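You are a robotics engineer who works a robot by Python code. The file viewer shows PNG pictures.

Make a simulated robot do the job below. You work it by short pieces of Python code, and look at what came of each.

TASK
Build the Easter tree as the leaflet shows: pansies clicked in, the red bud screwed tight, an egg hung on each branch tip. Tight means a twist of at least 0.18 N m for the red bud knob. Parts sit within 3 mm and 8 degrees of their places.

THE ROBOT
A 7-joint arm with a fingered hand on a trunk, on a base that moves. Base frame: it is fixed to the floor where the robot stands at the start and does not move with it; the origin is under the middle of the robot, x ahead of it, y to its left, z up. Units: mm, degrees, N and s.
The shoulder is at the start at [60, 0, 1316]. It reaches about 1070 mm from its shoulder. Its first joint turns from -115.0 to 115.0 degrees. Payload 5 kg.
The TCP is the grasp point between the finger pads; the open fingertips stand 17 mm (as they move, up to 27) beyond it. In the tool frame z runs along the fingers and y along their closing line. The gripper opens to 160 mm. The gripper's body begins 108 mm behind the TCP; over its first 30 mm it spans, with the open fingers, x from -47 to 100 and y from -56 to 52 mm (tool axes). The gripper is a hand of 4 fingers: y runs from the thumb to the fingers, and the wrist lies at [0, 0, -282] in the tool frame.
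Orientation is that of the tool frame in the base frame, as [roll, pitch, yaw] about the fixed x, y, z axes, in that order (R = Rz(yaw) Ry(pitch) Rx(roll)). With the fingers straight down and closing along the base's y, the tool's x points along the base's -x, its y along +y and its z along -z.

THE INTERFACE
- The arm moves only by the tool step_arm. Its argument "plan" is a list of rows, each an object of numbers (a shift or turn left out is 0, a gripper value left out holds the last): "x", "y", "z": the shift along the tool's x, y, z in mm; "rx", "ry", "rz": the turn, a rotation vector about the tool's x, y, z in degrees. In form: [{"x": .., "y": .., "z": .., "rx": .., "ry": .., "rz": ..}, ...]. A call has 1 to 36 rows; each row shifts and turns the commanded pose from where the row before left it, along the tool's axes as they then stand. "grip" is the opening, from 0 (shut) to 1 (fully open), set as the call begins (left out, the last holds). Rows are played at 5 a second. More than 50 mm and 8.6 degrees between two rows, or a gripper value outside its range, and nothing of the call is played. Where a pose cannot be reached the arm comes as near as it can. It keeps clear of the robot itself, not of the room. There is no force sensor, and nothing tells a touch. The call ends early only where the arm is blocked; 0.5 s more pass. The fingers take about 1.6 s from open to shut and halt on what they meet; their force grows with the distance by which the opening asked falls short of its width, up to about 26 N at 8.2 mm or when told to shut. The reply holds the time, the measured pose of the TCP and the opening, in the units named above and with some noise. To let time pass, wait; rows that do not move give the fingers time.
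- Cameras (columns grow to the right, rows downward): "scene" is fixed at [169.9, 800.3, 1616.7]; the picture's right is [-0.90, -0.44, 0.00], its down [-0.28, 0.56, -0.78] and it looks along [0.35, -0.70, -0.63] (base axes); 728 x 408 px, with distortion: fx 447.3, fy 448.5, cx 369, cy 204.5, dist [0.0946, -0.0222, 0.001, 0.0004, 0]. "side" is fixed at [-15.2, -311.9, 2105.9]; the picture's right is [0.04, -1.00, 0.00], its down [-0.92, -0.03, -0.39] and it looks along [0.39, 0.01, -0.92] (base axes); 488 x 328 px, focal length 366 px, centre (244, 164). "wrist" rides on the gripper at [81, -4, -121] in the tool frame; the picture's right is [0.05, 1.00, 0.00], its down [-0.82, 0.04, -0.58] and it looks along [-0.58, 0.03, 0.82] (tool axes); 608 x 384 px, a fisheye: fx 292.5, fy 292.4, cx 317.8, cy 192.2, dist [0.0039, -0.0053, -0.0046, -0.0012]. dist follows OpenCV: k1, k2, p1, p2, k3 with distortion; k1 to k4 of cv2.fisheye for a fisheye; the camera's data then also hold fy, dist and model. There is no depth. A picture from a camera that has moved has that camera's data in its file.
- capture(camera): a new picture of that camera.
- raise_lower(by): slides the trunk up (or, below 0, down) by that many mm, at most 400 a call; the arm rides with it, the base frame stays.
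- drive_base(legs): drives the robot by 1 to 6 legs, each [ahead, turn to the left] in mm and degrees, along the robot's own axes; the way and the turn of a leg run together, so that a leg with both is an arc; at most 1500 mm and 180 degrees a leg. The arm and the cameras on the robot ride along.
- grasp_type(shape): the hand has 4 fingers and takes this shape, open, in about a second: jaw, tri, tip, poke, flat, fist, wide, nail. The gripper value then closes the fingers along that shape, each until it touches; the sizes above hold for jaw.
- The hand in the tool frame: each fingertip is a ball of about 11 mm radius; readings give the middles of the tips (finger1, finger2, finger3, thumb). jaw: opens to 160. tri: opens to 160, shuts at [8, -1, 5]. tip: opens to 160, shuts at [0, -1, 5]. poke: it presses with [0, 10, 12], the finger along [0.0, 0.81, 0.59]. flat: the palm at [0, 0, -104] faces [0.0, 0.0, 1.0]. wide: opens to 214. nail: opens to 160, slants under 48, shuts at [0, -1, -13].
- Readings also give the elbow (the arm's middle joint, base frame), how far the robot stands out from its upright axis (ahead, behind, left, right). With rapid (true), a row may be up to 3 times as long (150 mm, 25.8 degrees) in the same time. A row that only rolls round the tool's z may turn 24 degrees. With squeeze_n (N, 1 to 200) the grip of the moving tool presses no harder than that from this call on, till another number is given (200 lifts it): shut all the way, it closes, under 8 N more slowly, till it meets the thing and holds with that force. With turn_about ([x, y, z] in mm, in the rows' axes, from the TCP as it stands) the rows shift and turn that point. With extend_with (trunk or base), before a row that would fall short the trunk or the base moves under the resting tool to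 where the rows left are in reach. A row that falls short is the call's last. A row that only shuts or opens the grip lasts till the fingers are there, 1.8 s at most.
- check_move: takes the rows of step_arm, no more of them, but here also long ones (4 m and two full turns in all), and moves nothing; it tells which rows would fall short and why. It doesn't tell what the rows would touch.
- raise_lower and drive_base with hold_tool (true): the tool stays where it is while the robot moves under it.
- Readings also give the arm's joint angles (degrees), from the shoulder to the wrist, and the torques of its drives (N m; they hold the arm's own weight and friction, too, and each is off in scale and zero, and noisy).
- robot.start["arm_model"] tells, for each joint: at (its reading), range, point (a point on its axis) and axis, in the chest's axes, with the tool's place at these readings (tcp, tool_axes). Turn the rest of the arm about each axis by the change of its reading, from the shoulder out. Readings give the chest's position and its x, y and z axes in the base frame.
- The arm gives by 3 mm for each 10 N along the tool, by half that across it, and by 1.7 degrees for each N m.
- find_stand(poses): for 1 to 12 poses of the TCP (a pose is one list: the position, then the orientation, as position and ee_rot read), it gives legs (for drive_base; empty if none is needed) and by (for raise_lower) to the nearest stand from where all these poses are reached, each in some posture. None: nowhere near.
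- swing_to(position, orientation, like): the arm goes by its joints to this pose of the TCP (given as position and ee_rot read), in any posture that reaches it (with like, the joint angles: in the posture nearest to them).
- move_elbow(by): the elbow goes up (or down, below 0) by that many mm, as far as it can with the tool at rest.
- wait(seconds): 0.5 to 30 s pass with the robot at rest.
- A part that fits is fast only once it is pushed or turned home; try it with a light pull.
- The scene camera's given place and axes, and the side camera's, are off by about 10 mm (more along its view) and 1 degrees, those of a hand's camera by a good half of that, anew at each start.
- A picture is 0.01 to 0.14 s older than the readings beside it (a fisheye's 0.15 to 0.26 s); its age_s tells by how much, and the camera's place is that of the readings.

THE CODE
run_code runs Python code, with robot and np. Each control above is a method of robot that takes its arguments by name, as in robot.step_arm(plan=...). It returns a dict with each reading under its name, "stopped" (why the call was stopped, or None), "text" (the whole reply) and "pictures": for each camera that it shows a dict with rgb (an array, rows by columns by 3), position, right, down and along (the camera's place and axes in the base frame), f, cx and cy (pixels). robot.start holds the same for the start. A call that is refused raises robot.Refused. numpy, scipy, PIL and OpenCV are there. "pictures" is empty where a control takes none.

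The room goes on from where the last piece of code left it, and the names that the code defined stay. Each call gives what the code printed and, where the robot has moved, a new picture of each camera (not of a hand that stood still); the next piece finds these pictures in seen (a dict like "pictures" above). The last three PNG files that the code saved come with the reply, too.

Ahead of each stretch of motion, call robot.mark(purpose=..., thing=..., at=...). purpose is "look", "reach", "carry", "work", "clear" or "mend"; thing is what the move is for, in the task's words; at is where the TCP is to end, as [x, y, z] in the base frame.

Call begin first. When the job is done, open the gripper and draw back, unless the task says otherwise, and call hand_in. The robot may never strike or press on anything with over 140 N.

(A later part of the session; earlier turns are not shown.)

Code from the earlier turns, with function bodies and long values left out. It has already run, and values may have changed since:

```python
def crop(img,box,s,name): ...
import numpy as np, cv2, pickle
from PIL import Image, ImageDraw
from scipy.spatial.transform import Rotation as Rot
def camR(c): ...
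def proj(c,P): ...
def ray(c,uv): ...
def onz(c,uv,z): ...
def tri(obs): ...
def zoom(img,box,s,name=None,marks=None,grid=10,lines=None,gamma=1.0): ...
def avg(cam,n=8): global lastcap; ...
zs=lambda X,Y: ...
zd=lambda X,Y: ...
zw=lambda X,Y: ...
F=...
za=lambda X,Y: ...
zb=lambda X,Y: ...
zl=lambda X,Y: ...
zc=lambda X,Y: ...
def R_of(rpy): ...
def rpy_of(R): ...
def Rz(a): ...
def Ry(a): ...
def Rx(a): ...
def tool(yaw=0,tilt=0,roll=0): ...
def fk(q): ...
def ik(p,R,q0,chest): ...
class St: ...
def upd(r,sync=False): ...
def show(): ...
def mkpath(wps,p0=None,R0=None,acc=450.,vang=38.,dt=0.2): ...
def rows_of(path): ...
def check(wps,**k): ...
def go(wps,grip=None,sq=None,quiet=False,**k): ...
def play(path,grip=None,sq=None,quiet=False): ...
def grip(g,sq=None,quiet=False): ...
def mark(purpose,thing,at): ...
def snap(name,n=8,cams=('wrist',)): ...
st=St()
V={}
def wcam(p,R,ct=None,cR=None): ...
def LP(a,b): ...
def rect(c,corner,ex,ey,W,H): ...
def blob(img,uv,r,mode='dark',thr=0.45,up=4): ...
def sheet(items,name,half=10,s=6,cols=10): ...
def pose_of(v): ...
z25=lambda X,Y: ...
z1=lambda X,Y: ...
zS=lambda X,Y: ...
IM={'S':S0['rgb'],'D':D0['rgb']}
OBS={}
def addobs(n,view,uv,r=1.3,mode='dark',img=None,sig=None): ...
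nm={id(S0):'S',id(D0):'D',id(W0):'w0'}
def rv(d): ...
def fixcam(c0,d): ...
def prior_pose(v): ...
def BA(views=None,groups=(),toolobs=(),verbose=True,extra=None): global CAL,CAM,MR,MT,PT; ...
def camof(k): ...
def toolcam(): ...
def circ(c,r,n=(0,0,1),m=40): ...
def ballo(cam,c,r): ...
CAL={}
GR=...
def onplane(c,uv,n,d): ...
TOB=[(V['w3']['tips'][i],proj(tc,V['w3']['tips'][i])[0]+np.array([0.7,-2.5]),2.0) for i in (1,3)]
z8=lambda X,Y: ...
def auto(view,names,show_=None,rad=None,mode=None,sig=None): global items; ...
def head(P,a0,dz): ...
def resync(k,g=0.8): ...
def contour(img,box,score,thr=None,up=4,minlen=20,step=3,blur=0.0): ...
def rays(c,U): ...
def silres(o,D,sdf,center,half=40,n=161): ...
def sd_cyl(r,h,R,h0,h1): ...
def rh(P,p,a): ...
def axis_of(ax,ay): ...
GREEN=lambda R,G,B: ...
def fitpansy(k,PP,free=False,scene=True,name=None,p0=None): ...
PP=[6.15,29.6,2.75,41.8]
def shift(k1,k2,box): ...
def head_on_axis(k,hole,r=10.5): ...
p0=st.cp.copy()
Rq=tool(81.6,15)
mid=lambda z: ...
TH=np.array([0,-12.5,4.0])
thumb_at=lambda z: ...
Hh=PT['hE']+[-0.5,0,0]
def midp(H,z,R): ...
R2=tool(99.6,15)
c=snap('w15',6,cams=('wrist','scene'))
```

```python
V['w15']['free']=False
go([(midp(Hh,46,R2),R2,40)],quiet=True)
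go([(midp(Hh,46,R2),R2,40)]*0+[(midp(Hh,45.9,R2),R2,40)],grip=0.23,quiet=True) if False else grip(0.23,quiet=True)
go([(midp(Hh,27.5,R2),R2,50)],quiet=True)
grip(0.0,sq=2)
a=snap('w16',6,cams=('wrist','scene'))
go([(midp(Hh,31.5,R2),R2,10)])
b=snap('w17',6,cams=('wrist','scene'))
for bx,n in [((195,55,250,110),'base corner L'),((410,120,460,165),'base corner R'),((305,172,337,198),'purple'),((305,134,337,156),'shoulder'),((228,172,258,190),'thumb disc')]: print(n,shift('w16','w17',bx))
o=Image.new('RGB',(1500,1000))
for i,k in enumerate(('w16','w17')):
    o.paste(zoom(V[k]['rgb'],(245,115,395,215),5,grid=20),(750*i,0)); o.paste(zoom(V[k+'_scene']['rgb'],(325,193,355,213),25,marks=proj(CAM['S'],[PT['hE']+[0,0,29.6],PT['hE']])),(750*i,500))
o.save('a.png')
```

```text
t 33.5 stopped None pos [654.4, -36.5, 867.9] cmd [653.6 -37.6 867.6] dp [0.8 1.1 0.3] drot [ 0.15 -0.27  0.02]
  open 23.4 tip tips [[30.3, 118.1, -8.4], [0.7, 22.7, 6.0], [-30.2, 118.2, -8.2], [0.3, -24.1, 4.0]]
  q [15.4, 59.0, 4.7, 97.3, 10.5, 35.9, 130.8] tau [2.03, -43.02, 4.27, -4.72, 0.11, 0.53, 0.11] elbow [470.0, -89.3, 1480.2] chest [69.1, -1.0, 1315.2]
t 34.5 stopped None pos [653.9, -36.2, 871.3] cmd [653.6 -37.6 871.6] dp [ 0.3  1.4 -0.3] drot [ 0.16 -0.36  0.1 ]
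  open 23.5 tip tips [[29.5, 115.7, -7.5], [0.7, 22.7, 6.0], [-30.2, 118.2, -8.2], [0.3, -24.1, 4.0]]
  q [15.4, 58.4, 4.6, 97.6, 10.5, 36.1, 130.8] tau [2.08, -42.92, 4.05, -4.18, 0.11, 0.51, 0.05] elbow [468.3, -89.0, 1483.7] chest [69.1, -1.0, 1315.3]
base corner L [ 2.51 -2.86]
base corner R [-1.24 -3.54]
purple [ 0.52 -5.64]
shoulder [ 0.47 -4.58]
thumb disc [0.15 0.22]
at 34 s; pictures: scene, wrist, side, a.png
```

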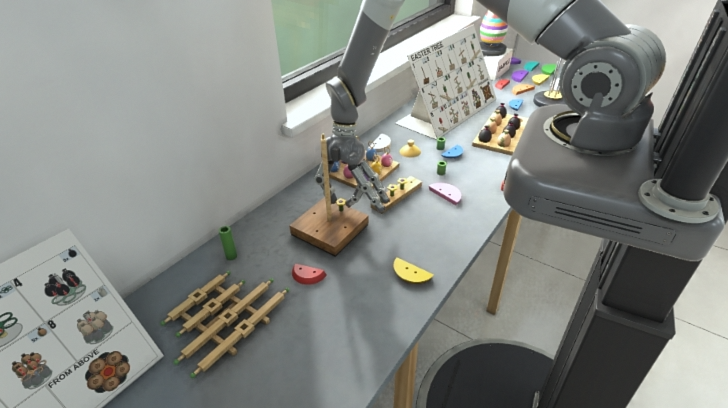

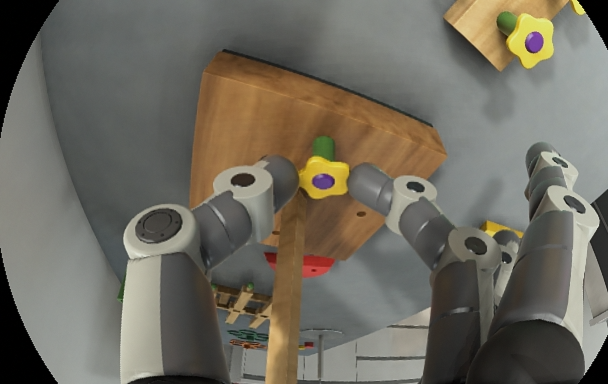

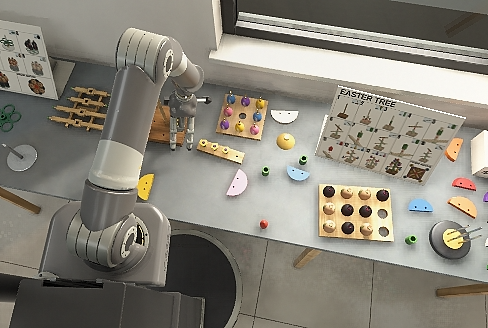

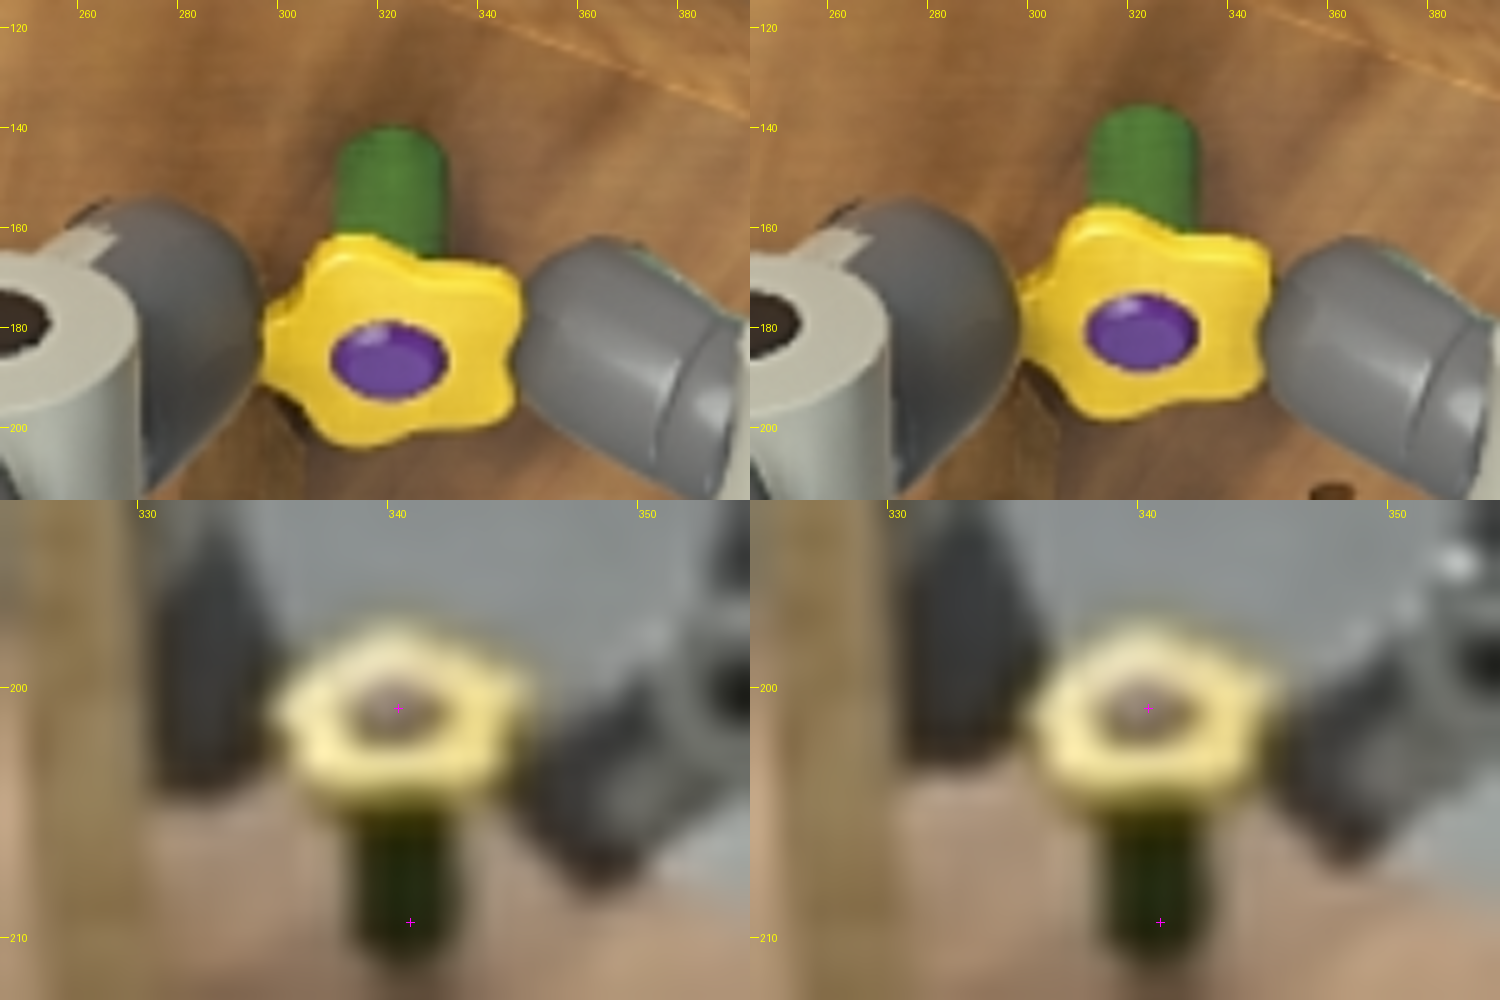

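```python
auto('w17',['rd2']); items=[]
addobs('hS','w17',(361.3,213.5),3.5,sig=0.3)
IM['w15']=V['w15']['rgb']; addobs('hN','w15',(226.4,162.5),4,sig=0.3)
auto('w15',['rd1']) if False else None
BA(groups=GR,toolobs=TOB,verbose=False); resync('w17',0.6)
print({n:PT[n].round(1) for n in ['hE','hS','hN','hW','top','p1','p2','p3']})
ZH=PT['p3'][2]
def pansy_G(P,R): return P+[0,0,-2.3+2.0]-5*R[:,2]+0.2*R[:,1]
Rg=tool(91.7,15); G=pansy_G(PT['p3'],Rg)
mark('clear','pansy',st.cp+[0,0,30])
grip(0.27,sq=14,quiet=True)
mark('reach','pansy',G)
go([(st.cp+[0,-4,35],None,120,25),(G+[0,0,55],Rg,220,28),(G+[0,0,22],Rg,120)])
c=snap('w18',8); cm=camof('w18'); uv=blob(c['rgb'],proj(cm,PT['p3'])[0],9.5,'purple'); P=onz(cm,uv,ZH); print(P.round(2),PT['p3'].round(2))
zoom(c['rgb'],(200,80,440,260),6,'a.png',grid=20,marks=[uv])
```

```text
cost 44.4 n 210 mount [  80.46   -6.45 -120.78] [ 0.31  0.55 -0.64] sd [0.53 0.63 0.96 0.08 0.07 0.07]
{'hE': array([653.7, -36.6, 835.7]), 'hS': array([609.6,  23.1, 835.7]), 'hN': array([713. ,   8.6, 835.8]), 'hW': array([669. ,  67.5, 835.7]), 'top': array([ 661.5,   14.1, 1093.4]), 'p1': array([ 575.8, -135.7,  847.1]), 'p2': array([ 563. , -179. ,  847.1]), 'p3': array([ 550.2, -222.3,  847.1])}
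t 38.2 stopped None pos [551.3, -223.6, 872.9] cmd [ 550.  -223.6  873.6] dp [ 1.3  0.  -0.7] drot [ 0.1  -0.09  0.27]
  open 42.4 tip tips [[30.4, 123.5, -14.5], [0.0, 32.3, 6.8], [-29.7, 118.9, -9.7], [0.1, -35.2, 4.5]]
  q [37.4, 56.0, 2.6, 103.5, 9.9, 36.3, 115.7] tau [1.38, -41.18, 3.19, -3.69, 0.14, 0.5, 0.16] elbow [403.4, -206.1, 1498.4] chest [69.1, -1.1, 1314.7]
[ 549.25 -223.82  847.09] [ 550.2  -222.33  847.09]
at 38 s; pictures: scene, wrist, side, a.png
```

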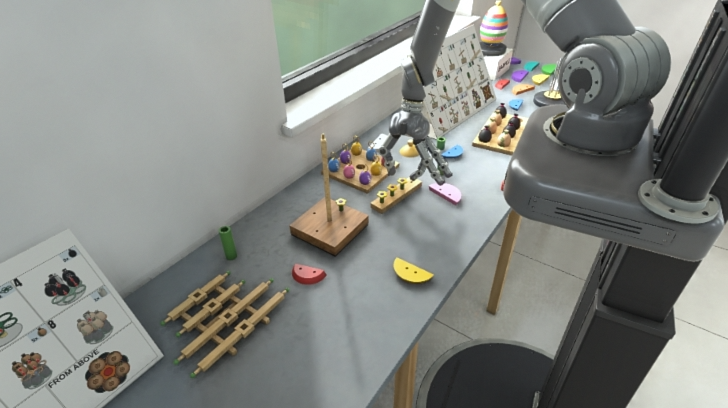

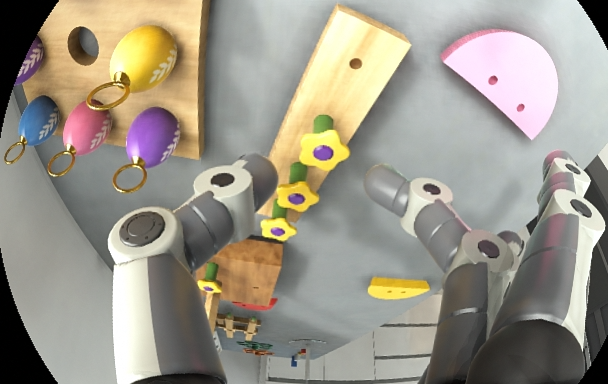

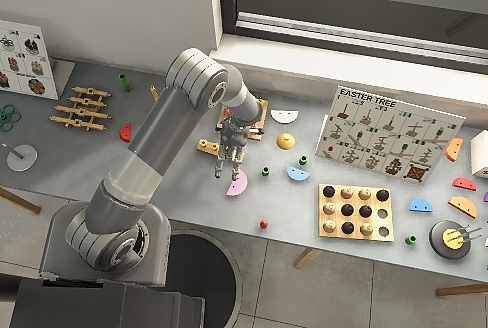

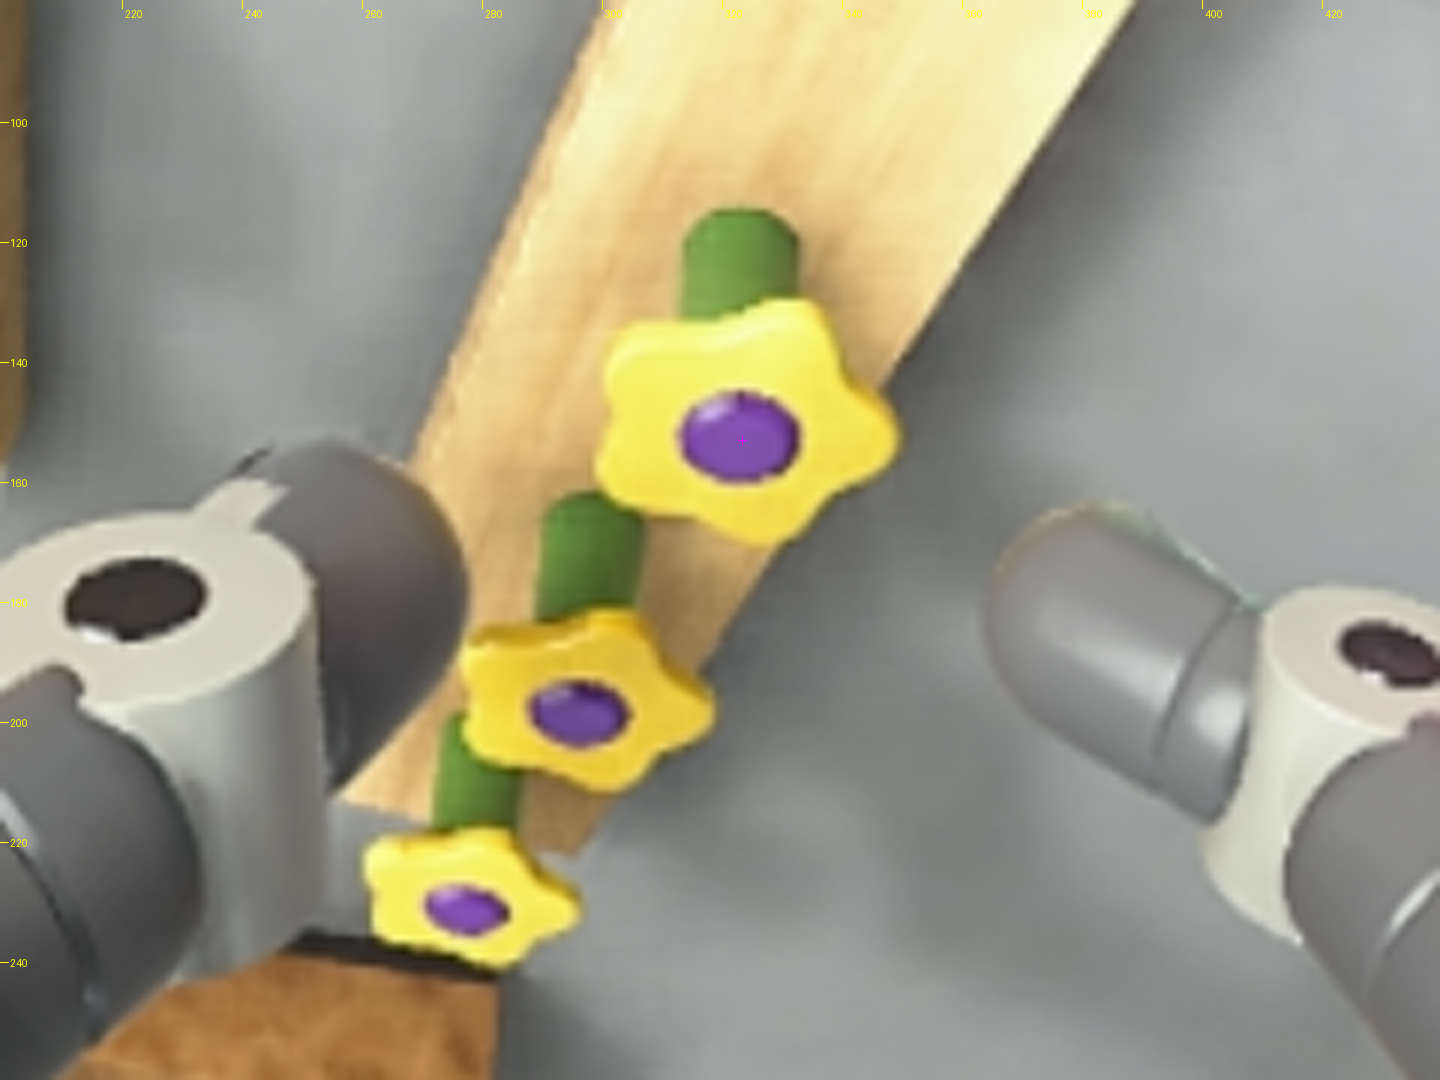

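```python
auto('w18',['pk1','pk2','hS']); BA(groups=GR,toolobs=TOB,verbose=False); resync('w18',1.0)
ZH=PT['p3'][2]; P=onz(CAM['w18'],uv,ZH); print(P.round(2))
G=pansy_G(P,Rg)
go([(G,Rg,60)],quiet=True); grip(0.0,sq=14)
c=snap('w19',4); print(blob(c['rgb'],(321,184),10.5,'purple'))
zoom(c['rgb'],(240,120,400,230),6,'b.png',grid=20)
```

```text
cost 47.4 n 216 mount [  80.45   -6.48 -120.64] [ 0.33  0.53 -0.66] sd [0.52 0.63 0.95 0.08 0.07 0.07]
[ 549.13 -222.47  846.84]
t 40.9 stopped None pos [550.2, -223.9, 849.8] cmd [ 549.  -223.8  851.4] dp [ 1.2 -0.1 -1.6] drot [-0.1 -0.  -0.2]
  open 21.7 tip tips [[30.2, 109.9, -3.0], [0.5, 19.9, 5.7], [-29.6, 110.1, -2.7], [0.0, -21.7, 4.0]]
  q [37.5, 58.7, 2.7, 102.4, 11.2, 34.2, 115.7] tau [1.39, -41.29, 3.37, -3.83, 0.11, 0.63, 0.11] elbow [411.2, -209.7, 1479.3] chest [69.0, -1.2, 1314.7]
[322.82473696 183.24349577]
at 41 s; pictures: scene, wrist, side, b.png
```

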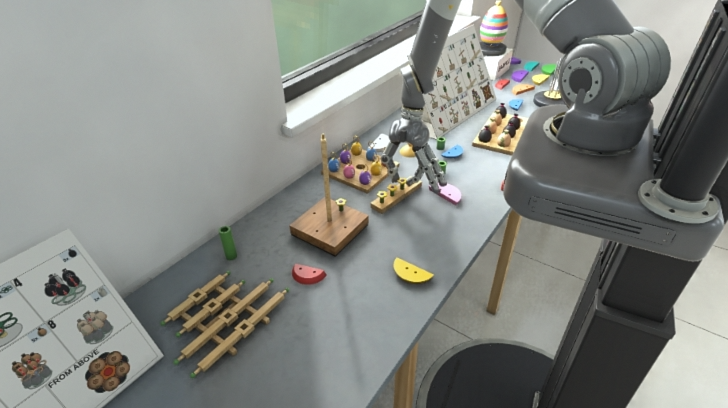

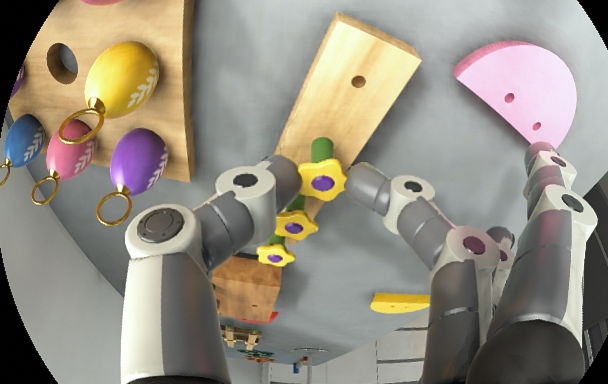

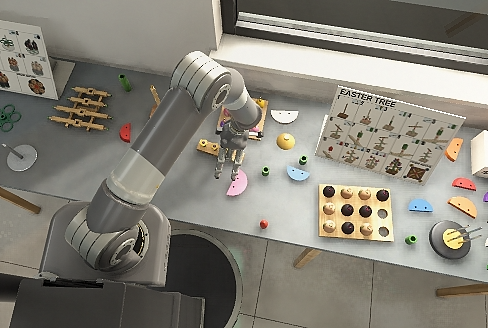

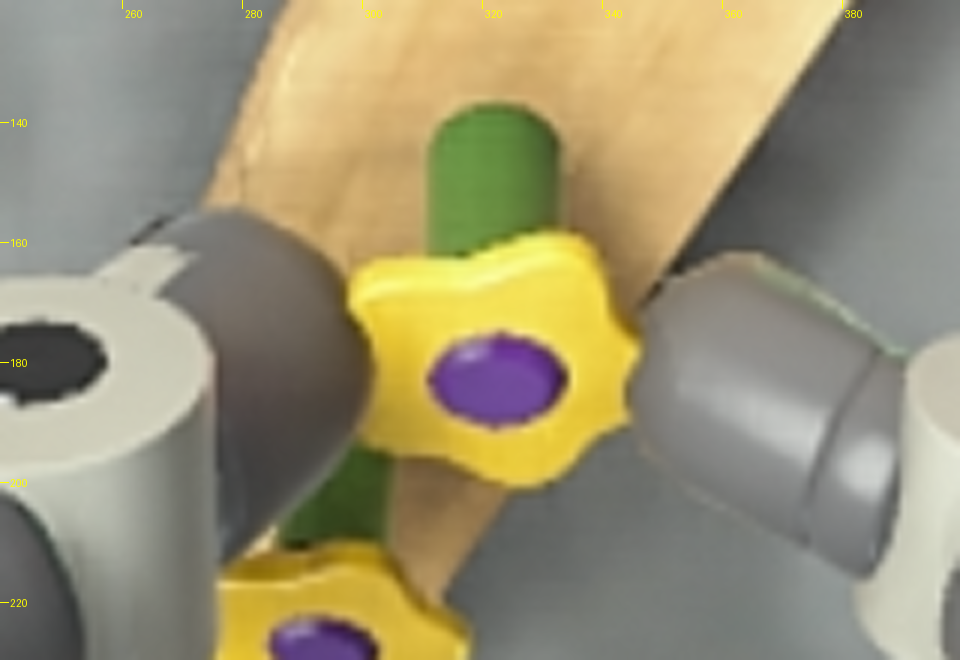

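```python
# egg body centres (rough) from the side and scene pictures
EG={}
for n,s_,d_ in [('blueL',(272,440),(1006,194)),('purpB',(365,375),(1077,207)),('yelB',(450,310),(1151,219)),('pinkL',(393,492),(990,258)),('blueR',(571,358),(1136,284)),('purpF',(522,543),(973,324)),('yelF',(609,470),(1048,335)),('pinkF',(694,400),(1122,348))]:
    X,e=tri([(CAM['S'],zs(*s_)),(CAM['D'],zd(*d_))]); EG[n]=X; print(n,X.round(1),e)
for uv in [(110,63),(200,79),(300,97)]: print('wall',onz(CAM['D'],uv,801).round())
for uv in [za(22,443),za(640,5),zs(0,540),zs(740,0)]: print('wallS',onz(CAM['S'],uv,801).round())
print('sill',tri([(CAM['S'],(287,130)),(CAM['D'],(210,58))]))
for k in ['LTL','LTR','LBL','LBR']: print(k,tri([(CAM[nm[id(c)]],uv) for c,uv in F[k][:2]])[0].round())
print('bud',tri([(CAM['S'],(508,178)),(CAM['w0'],zw(720,240)),(CAM['w1'],z1(1206,308))]))
print('dome',tri([(CAM['S'],zs(886,245)),(CAM['D'],zd(1283,385))]))
ims=[zoom(V['w18']['rgb'],(0,0,210,210),3.6,grid=20,marks=proj(CAM['w18'],list(EG.values()))),zoom(V['w3']['rgb'],(40,20,250,230),3.6,grid=20,marks=proj(CAM['w3'],list(EG.values())))]
o=Image.new('RGB',(1520,760)); o.paste(ims[0],(0,0)); o.paste(ims[1],(760,0)); o.save('a.png')
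```

```text
blueL [ 786.2 -232.1  829.7] [array([0.1, 0. ]), array([ 0., -0.])]
purpB [ 775.6 -290.6  829.7] [array([0., 0.]), array([0., 0.])]
yelB [ 767.1 -351.   829.3] [array([0.1, 0.1]), array([ 0. , -0.1])]
pinkL [ 726.9 -222.1  828.1] [array([0.1, 0.1]), array([ 0., -0.])]
blueR [ 706.5 -340.2  828.2] [array([0., 0.]), array([0., 0.])]
purpF [ 666.1 -211.8  828.4] [array([0.1, 0. ]), array([ 0., -0.])]
yelF [ 657.8 -271.7  828.4] [array([-0.1, -0. ]), array([0. , 0.1])]
pinkF [ 647.5 -330.5  829.7] [array([-0.1, -0.1]), array([0. , 0.1])]
wall [966. 306. 801.]
wall [896. -94. 801.]
wall [ 821. -519.  801.]
wallS [955. 344. 801.]
wallS [917.  69. 801.]
wallS [ 871. -161.  801.]
wallS [ 793. -718.  801.]
sill (array([ 883.74366043, -151.43656062,  965.64774065]), [array([1.3, 1. ]), array([-0.2, -1.2])])
LTL [ 699. -608. 1065.]
LTR [  589. -1015.  1067.]
LBL [ 557. -570.  808.]
LBR [ 446. -972.  805.]
bud (array([ 275.06786807, -372.41730903,  842.67567116]), [array([-0.5, -0.6]), array([ 0.2, -0.3]), array([ 0.3, -1.1])])
dome (array([ 613.8365325 , -455.57584965,  842.8373858 ]), [array([0.2, 0.1]), array([ 0. , -0.2])])
at 41 s; pictures: a.png
```

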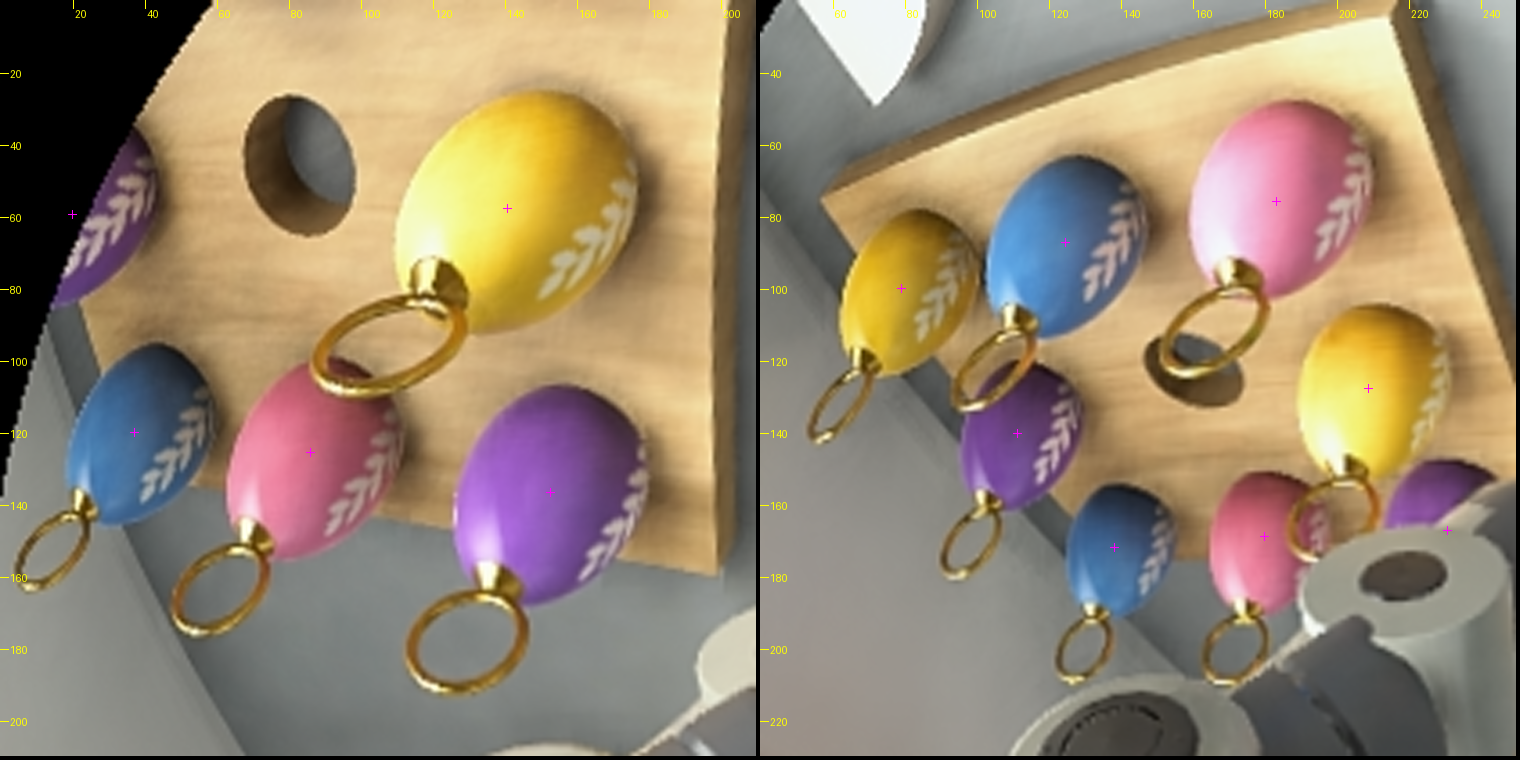

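```python
lib7 = r'''
def capsph(a,b,r1,r2,tag,step=7):
    a=np.array(a,float); b=np.array(b,float); n=max(2,int(np.linalg.norm(b-a)/step)+1)
    return [(a+f*(b-a),r1+f*(r2-r1),tag) for f in np.linspace(0,1,n)]
def hand(o,idle=(96,124)):
    S=[]; I=lambda a,b,c:np.interp(o,[0,47,160],[a,b,c])
    tip=(0,11+o/2,6); dip=(0,I(31,55,90),I(-6,-7,-14)); pip=(0,I(59,66,75),I(-45,-50,-55))
    S+=[(np.array(tip,float),11,'ftip')]+capsph(tip,dip,10.5,13,'fd')[1:]+capsph(dip,pip,12,14,'fm')+capsph(pip,(0,40,-104),14,14,'fp')
    tip=(0,-13-o/2,4); dip=(0,I(-24,-46.5,-89),I(-13,-14,-15)); pip=(0,I(-60,-67,-71),I(-46,-52,-53))
    S+=[(np.array(tip,float),13,'ttip')]+capsph(tip,dip,13,17,'td')[1:]+capsph(dip,pip,15,19,'tm')+capsph(pip,(0,-38,-110),17,17,'tp')
    for x in (30,-30):
        for y in idle:
            z=np.interp(y,[90,96,110,124],[6,3,-3,-15]); dip=(x,np.interp(y,[90,124],[90,109]),np.interp(y,[90,124],[-14,-31])); pip=(x,np.interp(y,[90,124],[75,80]),np.interp(y,[90,124],[-55,-60]))
            S+=capsph((x,y,z),dip,11,13,'idle%d'%x)+capsph(dip,pip,12,14,'idle%d'%x)+capsph(pip,(x,40,-104),14,14,'idleP%d'%x)
    for x in np.linspace(-36,36,7):
        for y in np.linspace(-43,43,8):
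            for z in (-118,-135,-153): S.append((np.array([x,y,z]),14,'palm'))
    for x in (55,70,86):
        for y in (-16,-4,8): S+=[(np.array([x,y,z]),15,'cam') for z in (-123,-140)]
    S+=capsph((0,0,-185),(0,0,-282),42,52,'wrist',15)
    return np.array([s[0] for s in S]),np.array([s[1] for s in S]),[s[2] for s in S]
def sd_box(P,c,h,yaw):
    Q=np.abs((P-np.array(c))@Rz(yaw))-np.array(h); return np.linalg.norm(np.maximum(Q,0),axis=1)+np.minimum(Q.max(1),0)
def sd_cap(P,a,b,r):
    a=np.array(a,float); b=np.array(b,float); t=np.clip((P-a)@(b-a)/((b-a)@(b-a)+1e-9),0,1); return np.linalg.norm(P-a-t[:,None]*(b-a),axis=1)-r
def vcyl(c,R,z0,z1): 
    c=np.array(c,float); return lambda P:sd_cyl(np.hypot(P[:,0]-c[0],P[:,1]-c[1]),P[:,2],R,z0,z1)
def box(c,h,yaw): return lambda P:sd_box(P,c,h,yaw)
def cap(a,b,r): return lambda P:sd_cap(P,a,b,r)
def uni(*fs): return lambda P:np.min([f(P) for f in fs],0)
def clear(path,o,held=None,skip=(),idle=(96,124),top=5,sub=3,ret=False,skiptags=()):
    C,Rr,T=hand(o,idle)
    if skiptags:
        k=np.array([t not in skiptags for t in T]); C=C[k]; Rr=Rr[k]; T=[t for t in T if t not in skiptags]
    if held is not None: C=np.r_[C,held[0]]; Rr=np.r_[Rr,held[1]]; T=T+['held']*len(held[1])
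    poses=[]
    for (p,R),(p2,R2) in zip(path[:-1],path[1:]):
        w=Rot.from_matrix(R.T@R2).as_rotvec()
        poses+=[(p+f*(p2-p),R@Rot.from_rotvec(f*w).as_matrix()) for f in np.arange(sub)/sub]
    poses.append(path[-1]); P=np.concatenate([p+C@R.T for p,R in poses]); RR=np.tile(Rr,len(poses)); out=[]
    for n,f in OB.items():
        if n in skip: continue
        d=f(P)-RR; i=d.argmin(); out.append((round(float(d[i]),1),n,T[i%len(T)],round(i//len(T)/max(len(poses)-1,1),2)))
    out.sort()
    if ret: return out
    print('clear',out[:top])
'''
open('lib7.py','w').write(lib7); exec(lib7)
ZT=801.5; ZB=PT['hE'][2]; BC=np.mean([PT[n] for n in ('hN','hE','hS','hW')],0); print(BC)
dNS=PT['hN']-PT['hS']; dEW=PT['hW']-PT['hE']; BY=0.5*(np.degrees(np.arctan2(dNS[1],dNS[0]))+np.degrees(np.arctan2(dEW[1],dEW[0]))-90); print(BY,np.linalg.norm(dNS),np.linalg.norm(dEW))
OB={'table':lambda P:P[:,2]-ZT,'wall':lambda P:(898+0.165*P[:,1]-P[:,0])/1.0135,
 'sill':box((790,-760,955),(30,620,15),-9.4),
 'base':box((BC[0],BC[1],(ZT+ZB)/2),(76,76,(ZB-ZT)/2),BY),'stem':vcyl(BC,8.6,ZB,1094),
 'rack':box((556,-200,809),(21,92,8),-16.3),'tray':box((717,-281,806),(92,92,6),-9.2),
 'leaflet':lambda P:np.min([sd_cap(P,np.array([557,-570,808])+f*np.array([142,-38,257]),np.array([446,-972,805])+f*np.array([142,-38,257]),8) for f in np.linspace(0,1,15)],0),
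 'dome':vcyl((614,-456),36,ZT,845),'pink':vcyl((425,-275),50,ZT,813),'blue':vcyl((475,-498),45,ZT,813),'white':vcyl((722,-450),52,ZT,813),'red':vcyl((630,190),45,ZT,813),
 'yellow':vcyl(onz(CAM['S'],(412,271),813),55,ZT,813),'bud':vcyl((275,-372),15,ZT,843),
 'eggs2':box((375,-715,830),(88,118,35),-2),'stand':vcyl(onz(CAM['D'],(449,239),815),62,ZT,822),'rods':vcyl(onz(CAM['D'],(452,238),830),25,ZT,935),'blue2':vcyl((367,-945),45,ZT,813),
 'leaflet2':lambda P:sd_box(P,(850,720,930),(130,215,135),-9.4)}
for n,X in EG.items(): OB['egg_'+n]=uni(cap(X+[0,0,-4],X+[0,0,6],17),cap(X+[0,0,25],X+[0,0,40],11))
for n in ('s1','s2','s3','sL'): OB[n]=vcyl(PT[n],13.5,ZT,PT[n][2])
for n in 'ABCD': OB['br'+n]=uni(cap(PT[n+'1'],PT[n+'2'],8),cap(PT[n+'0']-[0,0,6],PT[n+'0']-[0,0,6.1],15))
for n in ('p1','p2'): OB[n]=uni(vcyl(PT[n],15,843,847.5),vcyl(PT[n],6.5,816,847))
def pansy_ob(h): OB['pan'+h]=uni(vcyl(PT[h],15,ZB+26,ZB+30.5),vcyl(PT[h],6.5,ZB,ZB+30))
pansy_ob('hE')
def heldpansy(R): 
    up=R.T@[0,0,1.]; c=np.array([0,0,5.]); return np.array([c-up*h for h in (2,10,18,25,33,40)]),np.array([15,6.5,6.5,6.5,3,3])
Rq=tool(153.6,15); H=PT['hN']+[0,0,41.8+12]-5*Rq[:,2]
wp=[(st.cp+[0,0,20],None,60,3),(st.cp+[0,0,75],None,150,35),(np.array([690,-85,935.]),tool(135,15),220,50),(H+[5,-8,25],Rq,180,18),(H,Rq,100)]
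path=mkpath(wp); clear(path,22,heldpansy(Rg),skip=('rack',),top=7); check(wp)
```

```text
[661.45651884  15.89145109 835.3802    ]
-8.149785231664453 104.45243249969383 105.19029582002757
clear [(2.0, 'table', 'held', np.float64(0.0)), (10.9, 'base', 'held', np.float64(1.0)), (15.8, 'p2', 'held', np.float64(0.0)), (16.7, 'pink', 'idle30', np.float64(0.0)), (23.9, 'stem', 'palm', np.float64(1.0)), (25.1, 'panhE', 'idle-30', np.float64(1.0)), (35.5, 'egg_purpF', 'tm', np.float64(0.0))]
14 rows: every row is in reach
fingertips at the last pose, as now bent (base frame): [[694.0, -103.0, 889.0], [705.0, -9.0, 888.0], [642.0, -77.0, 904.0], [725.0, 29.0, 889.0]]
at 41 s; pictures: scene, wrist, side
```

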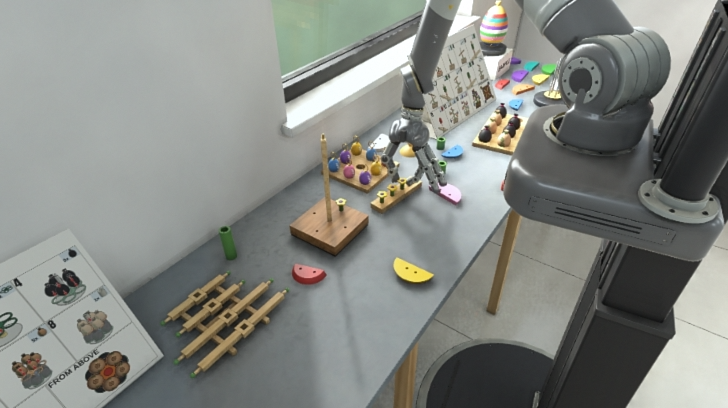

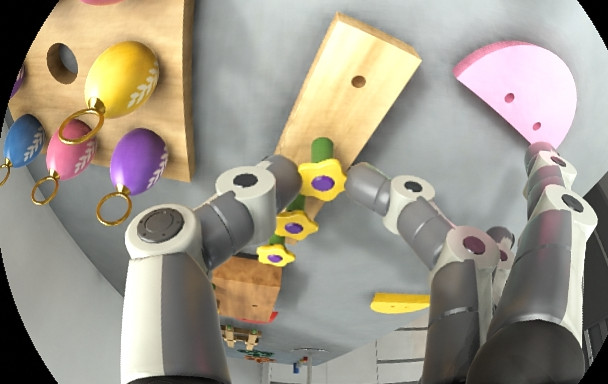

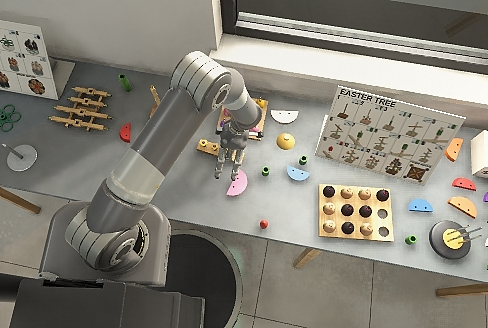

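```python
mark('carry','pansy',PT['hN']+[0,0,34])
go(wp)
def pansy_look(k,hole,others,usescene=True,zoff=0.3):
    c=snap(k,8,cams=('wrist','scene')); 
    auto(k,[hole]+others,'b.png'); BA(groups=GR,toolobs=TOB,verbose=False)
    p,R=CAL['pose'][k]
    hd,ax,tip,q=fitpansy(k,PP,name='a.png',scene=usescene,p0=p+5*R[:,2]+[0,0,zoff])
    print('tip - hole',(tip-PT[hole]).round(2),'true-cmd',(p-st.cp).round(2))
    u=proj(CAM['S'],hd)[0]
    zoom(V[k+'_scene']['rgb'],(u[0]-20,u[1]-10,u[0]+20,u[1]+25),20,'c.png',marks=proj(CAM['S'],[hd,tip,PT[hole]]))
    return hd,ax,tip
hd,ax,tip=pansy_look('w20','hN',[],zoff=1.5)
```

```text
t 44.1 stopped None pos [716.1, 9.8, 892.8] cmd [714.3   8.3 894.1] dp [ 1.8  1.5 -1.3] drot [-0.09  0.04 -0.07]
  open 21.8 tip tips [[29.9, 94.3, 4.0], [0.5, 19.9, 5.7], [-29.7, 94.4, 3.9], [0.0, -21.7, 4.0]]
  q [7.1, 65.9, 8.0, 74.1, -18.9, 63.3, 97.8] tau [1.76, -48.85, 4.58, -7.03, 0.17, 0.54, 0.17] elbow [496.6, -40.8, 1436.6] chest [69.8, -1.3, 1317.8]
cost 49.6 n 218 mount [  80.59   -7.07 -120.69] [ 0.31  0.52 -0.64] sd [0.47 0.56 0.92 0.08 0.07 0.07]
scene uv [311.24 196.88] pred [311.71 197.05]
w20 head [714.96   9.81 890.5 ] tilt [-0.4 -0.9] tip [715.28  10.44 848.71] head in tool [ 0.69 -0.06  3.46] rms 0.36 q [ 6.15 29.6   2.75 41.8 ] scene res [0.24 0.06]
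tip - hole [ 1.44  2.19 13.23] true-cmd [ 0.81  1.35 -0.05]
at 44 s; pictures: scene, wrist, side, b.png, a.png, c.png
```

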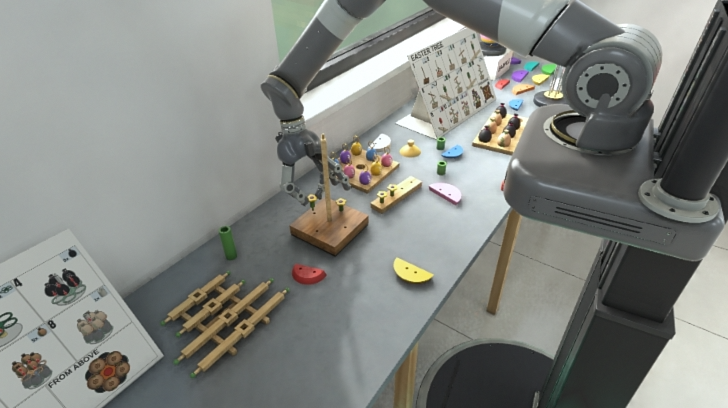

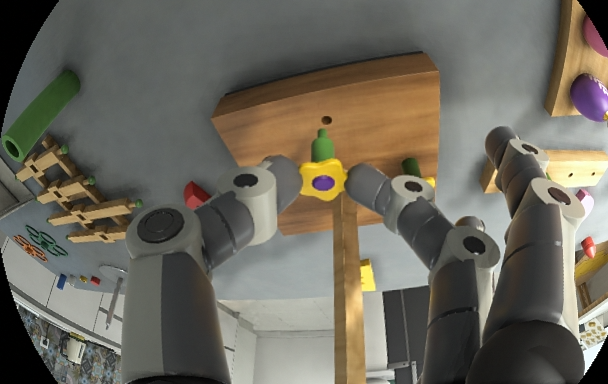

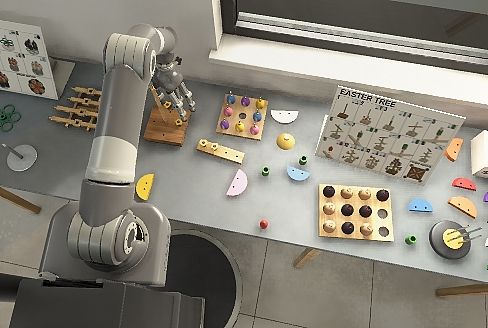

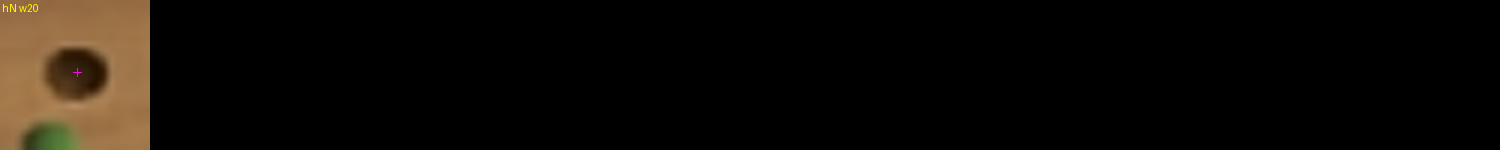

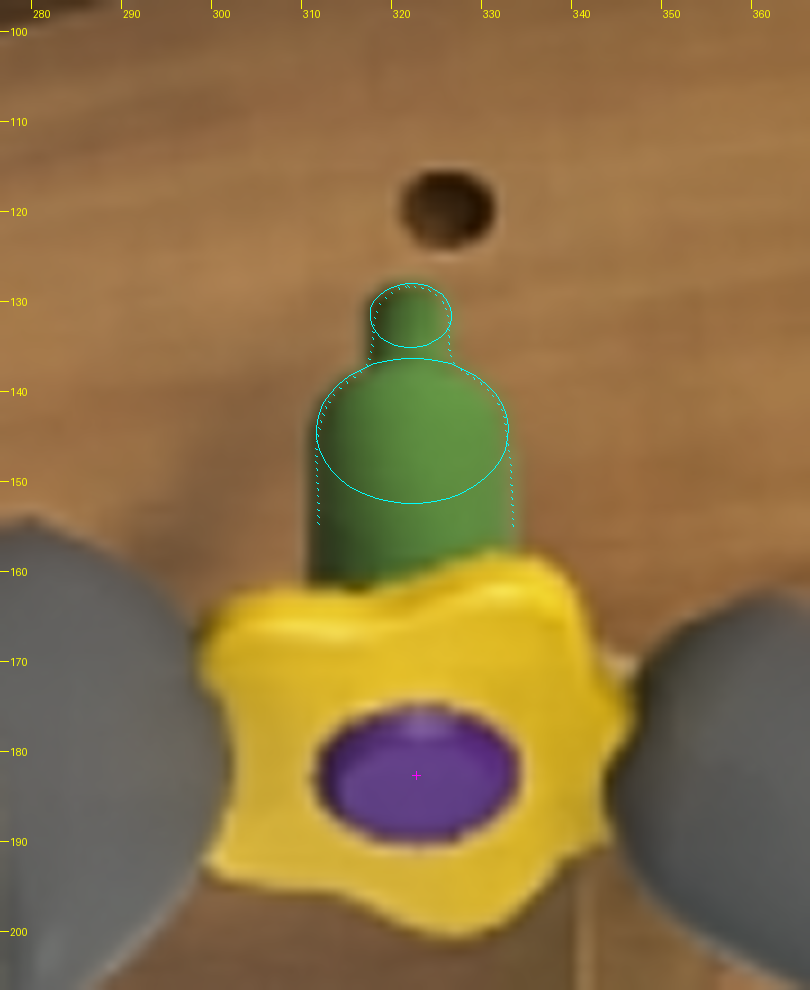

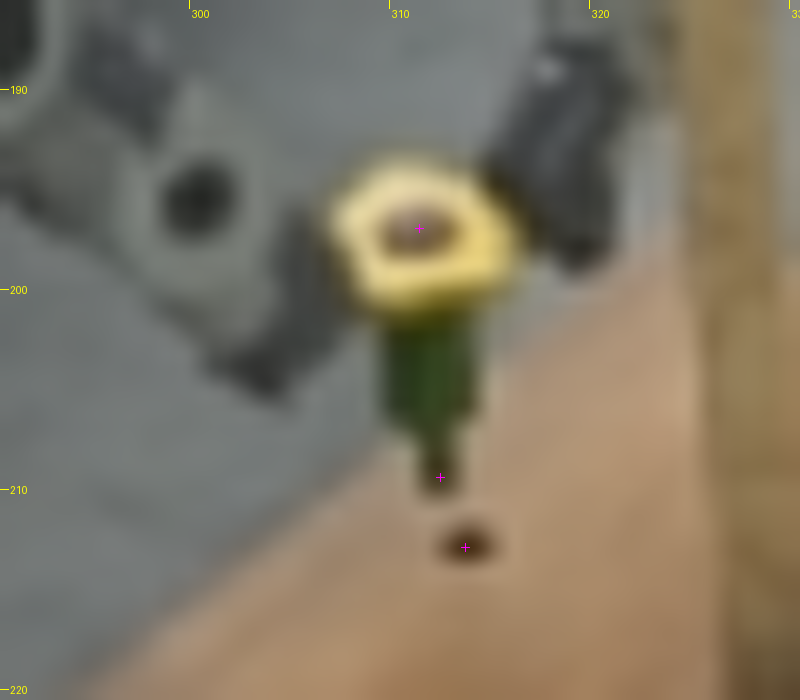

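```python
go([(st.cp+PT['hN']+[0,0,5]-tip,None,40)])
hd,ax,tip=pansy_look('w21','hN',[],zoff=1.5)
```

```text
t 44.9 stopped None pos [715.2, 7.2, 885.1] cmd [712.9   6.1 885.9] dp [ 2.3  1.1 -0.8] drot [-0.09  0.04 -0.07]
  open 21.8 tip tips [[29.9, 94.3, 4.0], [0.5, 19.9, 5.7], [-29.7, 94.4, 3.9], [0.0, -21.7, 4.0]]
  q [7.4, 66.7, 7.9, 74.0, -18.7, 62.5, 97.7] tau [1.71, -48.61, 4.81, -7.09, 0.11, 0.5, 0.11] elbow [497.4, -41.3, 1432.7] chest [70.0, -1.3, 1317.8]
cost 49.8 n 220 mount [  80.64   -7.07 -120.75] [ 0.31  0.51 -0.63] sd [0.47 0.54 0.91 0.08 0.07 0.06]
scene uv [312.63 199.03] pred [312.79 199.17]
w21 head [713.75   7.01 881.52] tilt [-1.2 -0.5] tip [714.64   7.37 839.73] head in tool [ 0.37 -0.03  3.93] rms 0.52 q [ 6.15 29.6   2.75 41.8 ] scene res [0.05 0.21]
tip - hole [ 0.82 -0.7   4.13] true-cmd [ 1.43  0.58 -0.44]
at 45 s; pictures: scene, wrist, side, b.png, a.png, c.png
```

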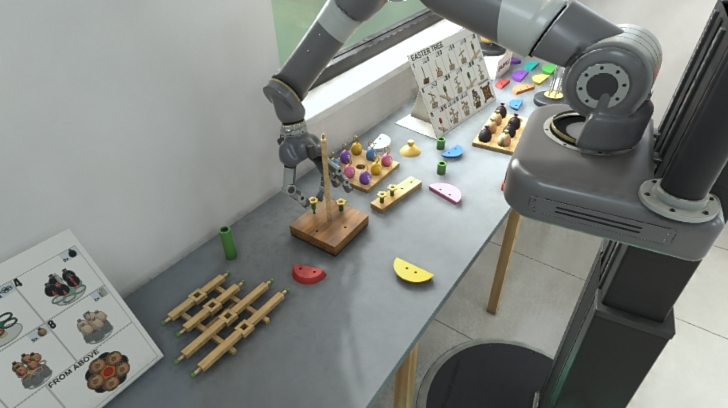

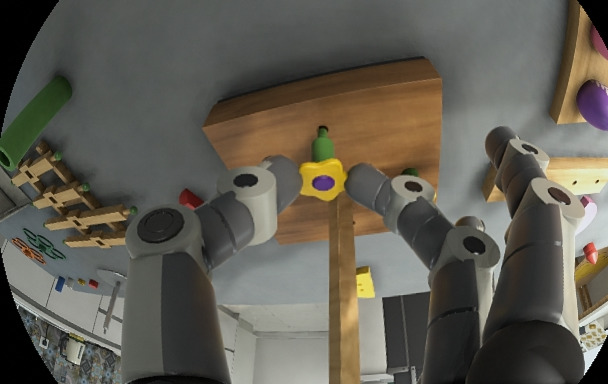

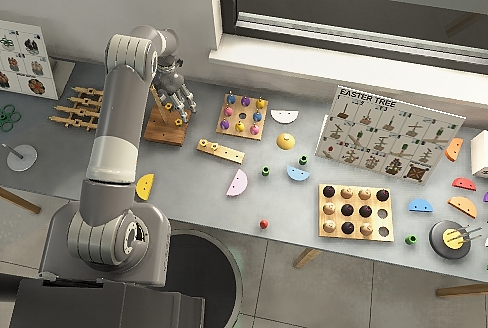

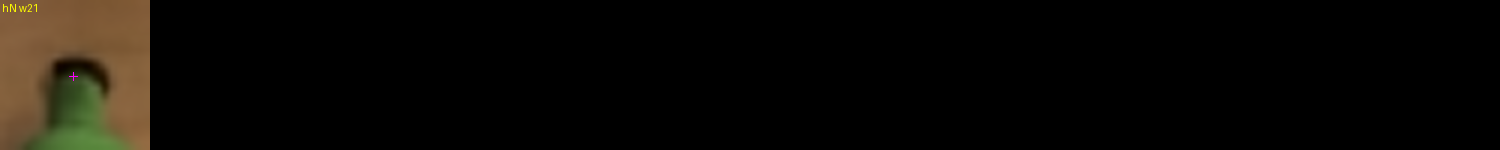

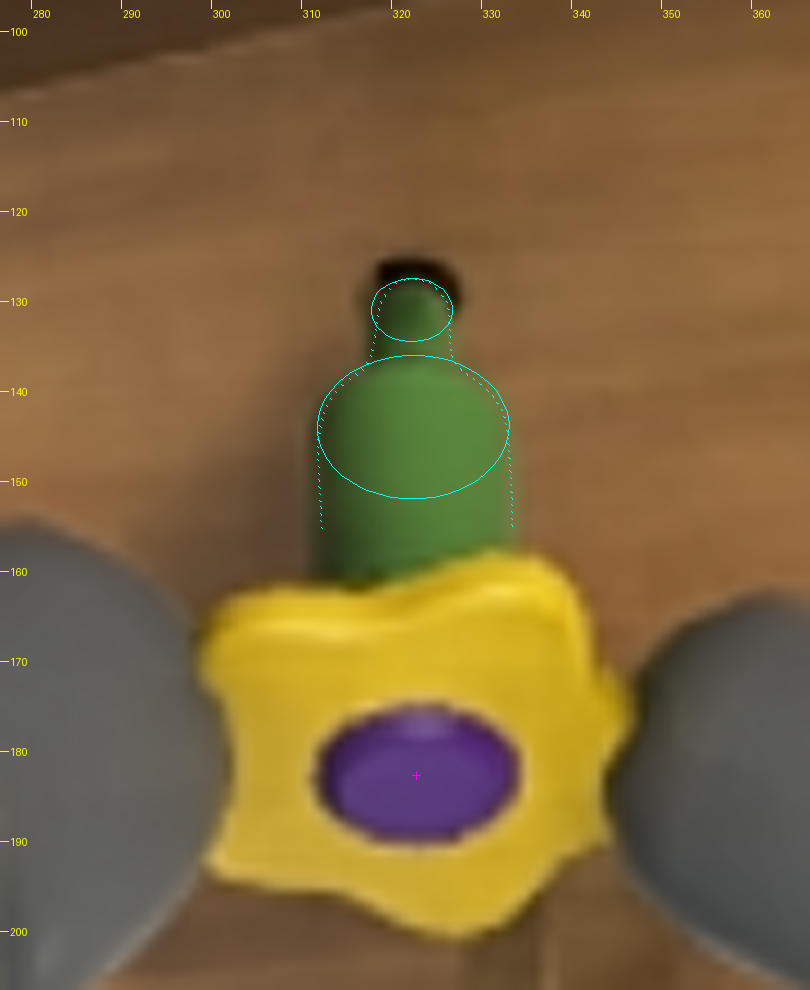

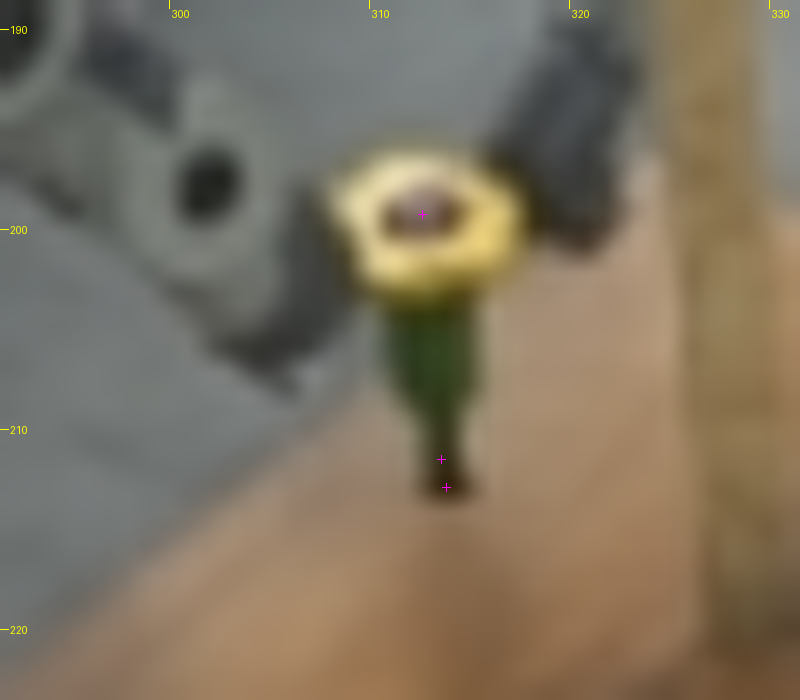

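```python
OBS['hN'].pop('w21')
p0=st.cp+[-0.4,0.5,0]; seat=p0+[0,0,-(4.3+12.2)]
mark('work','pansy',seat)
go([(p0+[0,0,-2.5],None,15,1),(seat+[0,0,1],None,20,1),(seat+[0,0,-3.0],None,10)])
c=snap('w22',6,cams=('wrist','scene'))
print(blob(c['rgb'],(323,183),10.5,'purple'),'before',blob(V['w21']['rgb'],(323,183),10.5,'purple'))
def twin(k1,k2,hole,name='a.png'):
    o=Image.new('RGB',(1500,1000)); u=proj(CAM['S'],PT[hole]+[0,0,20])[0]
    for i,k in enumerate((k1,k2)):
        o.paste(zoom(V[k]['rgb'],(245,115,395,215),5,grid=20),(750*i,0)); o.paste(zoom(V[k+'_scene']['rgb'],(u[0]-15,u[1]-10,u[0]+15,u[1]+10),25,marks=proj(CAM['S'],[PT[hole]+[0,0,29.6],PT[hole]])),(750*i,500))
    o.save(name)
twin('w21','w22','hN')
```

```text
t 46.4 stopped None pos [715.1, 8.5, 869.9] cmd [712.5   6.6 866.4] dp [2.6 1.9 3.5] drot [-0.   0.  -0.1]
  open 22.3 tip tips [[29.9, 94.3, 4.0], [0.5, 19.9, 5.7], [-29.7, 94.4, 3.9], [0.0, -21.7, 4.0]]
  q [7.7, 68.5, 8.8, 73.0, -19.5, 61.6, 98.6] tau [1.44, -42.42, 3.48, -5.97, -0.3, -0.21, 0.14] elbow [498.2, -42.3, 1420.2] chest [68.5, -0.6, 1314.8]
[322.53547977 183.44061656] before [322.83323166 182.70882785]
at 46 s; pictures: scene, wrist, side, a.png
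```

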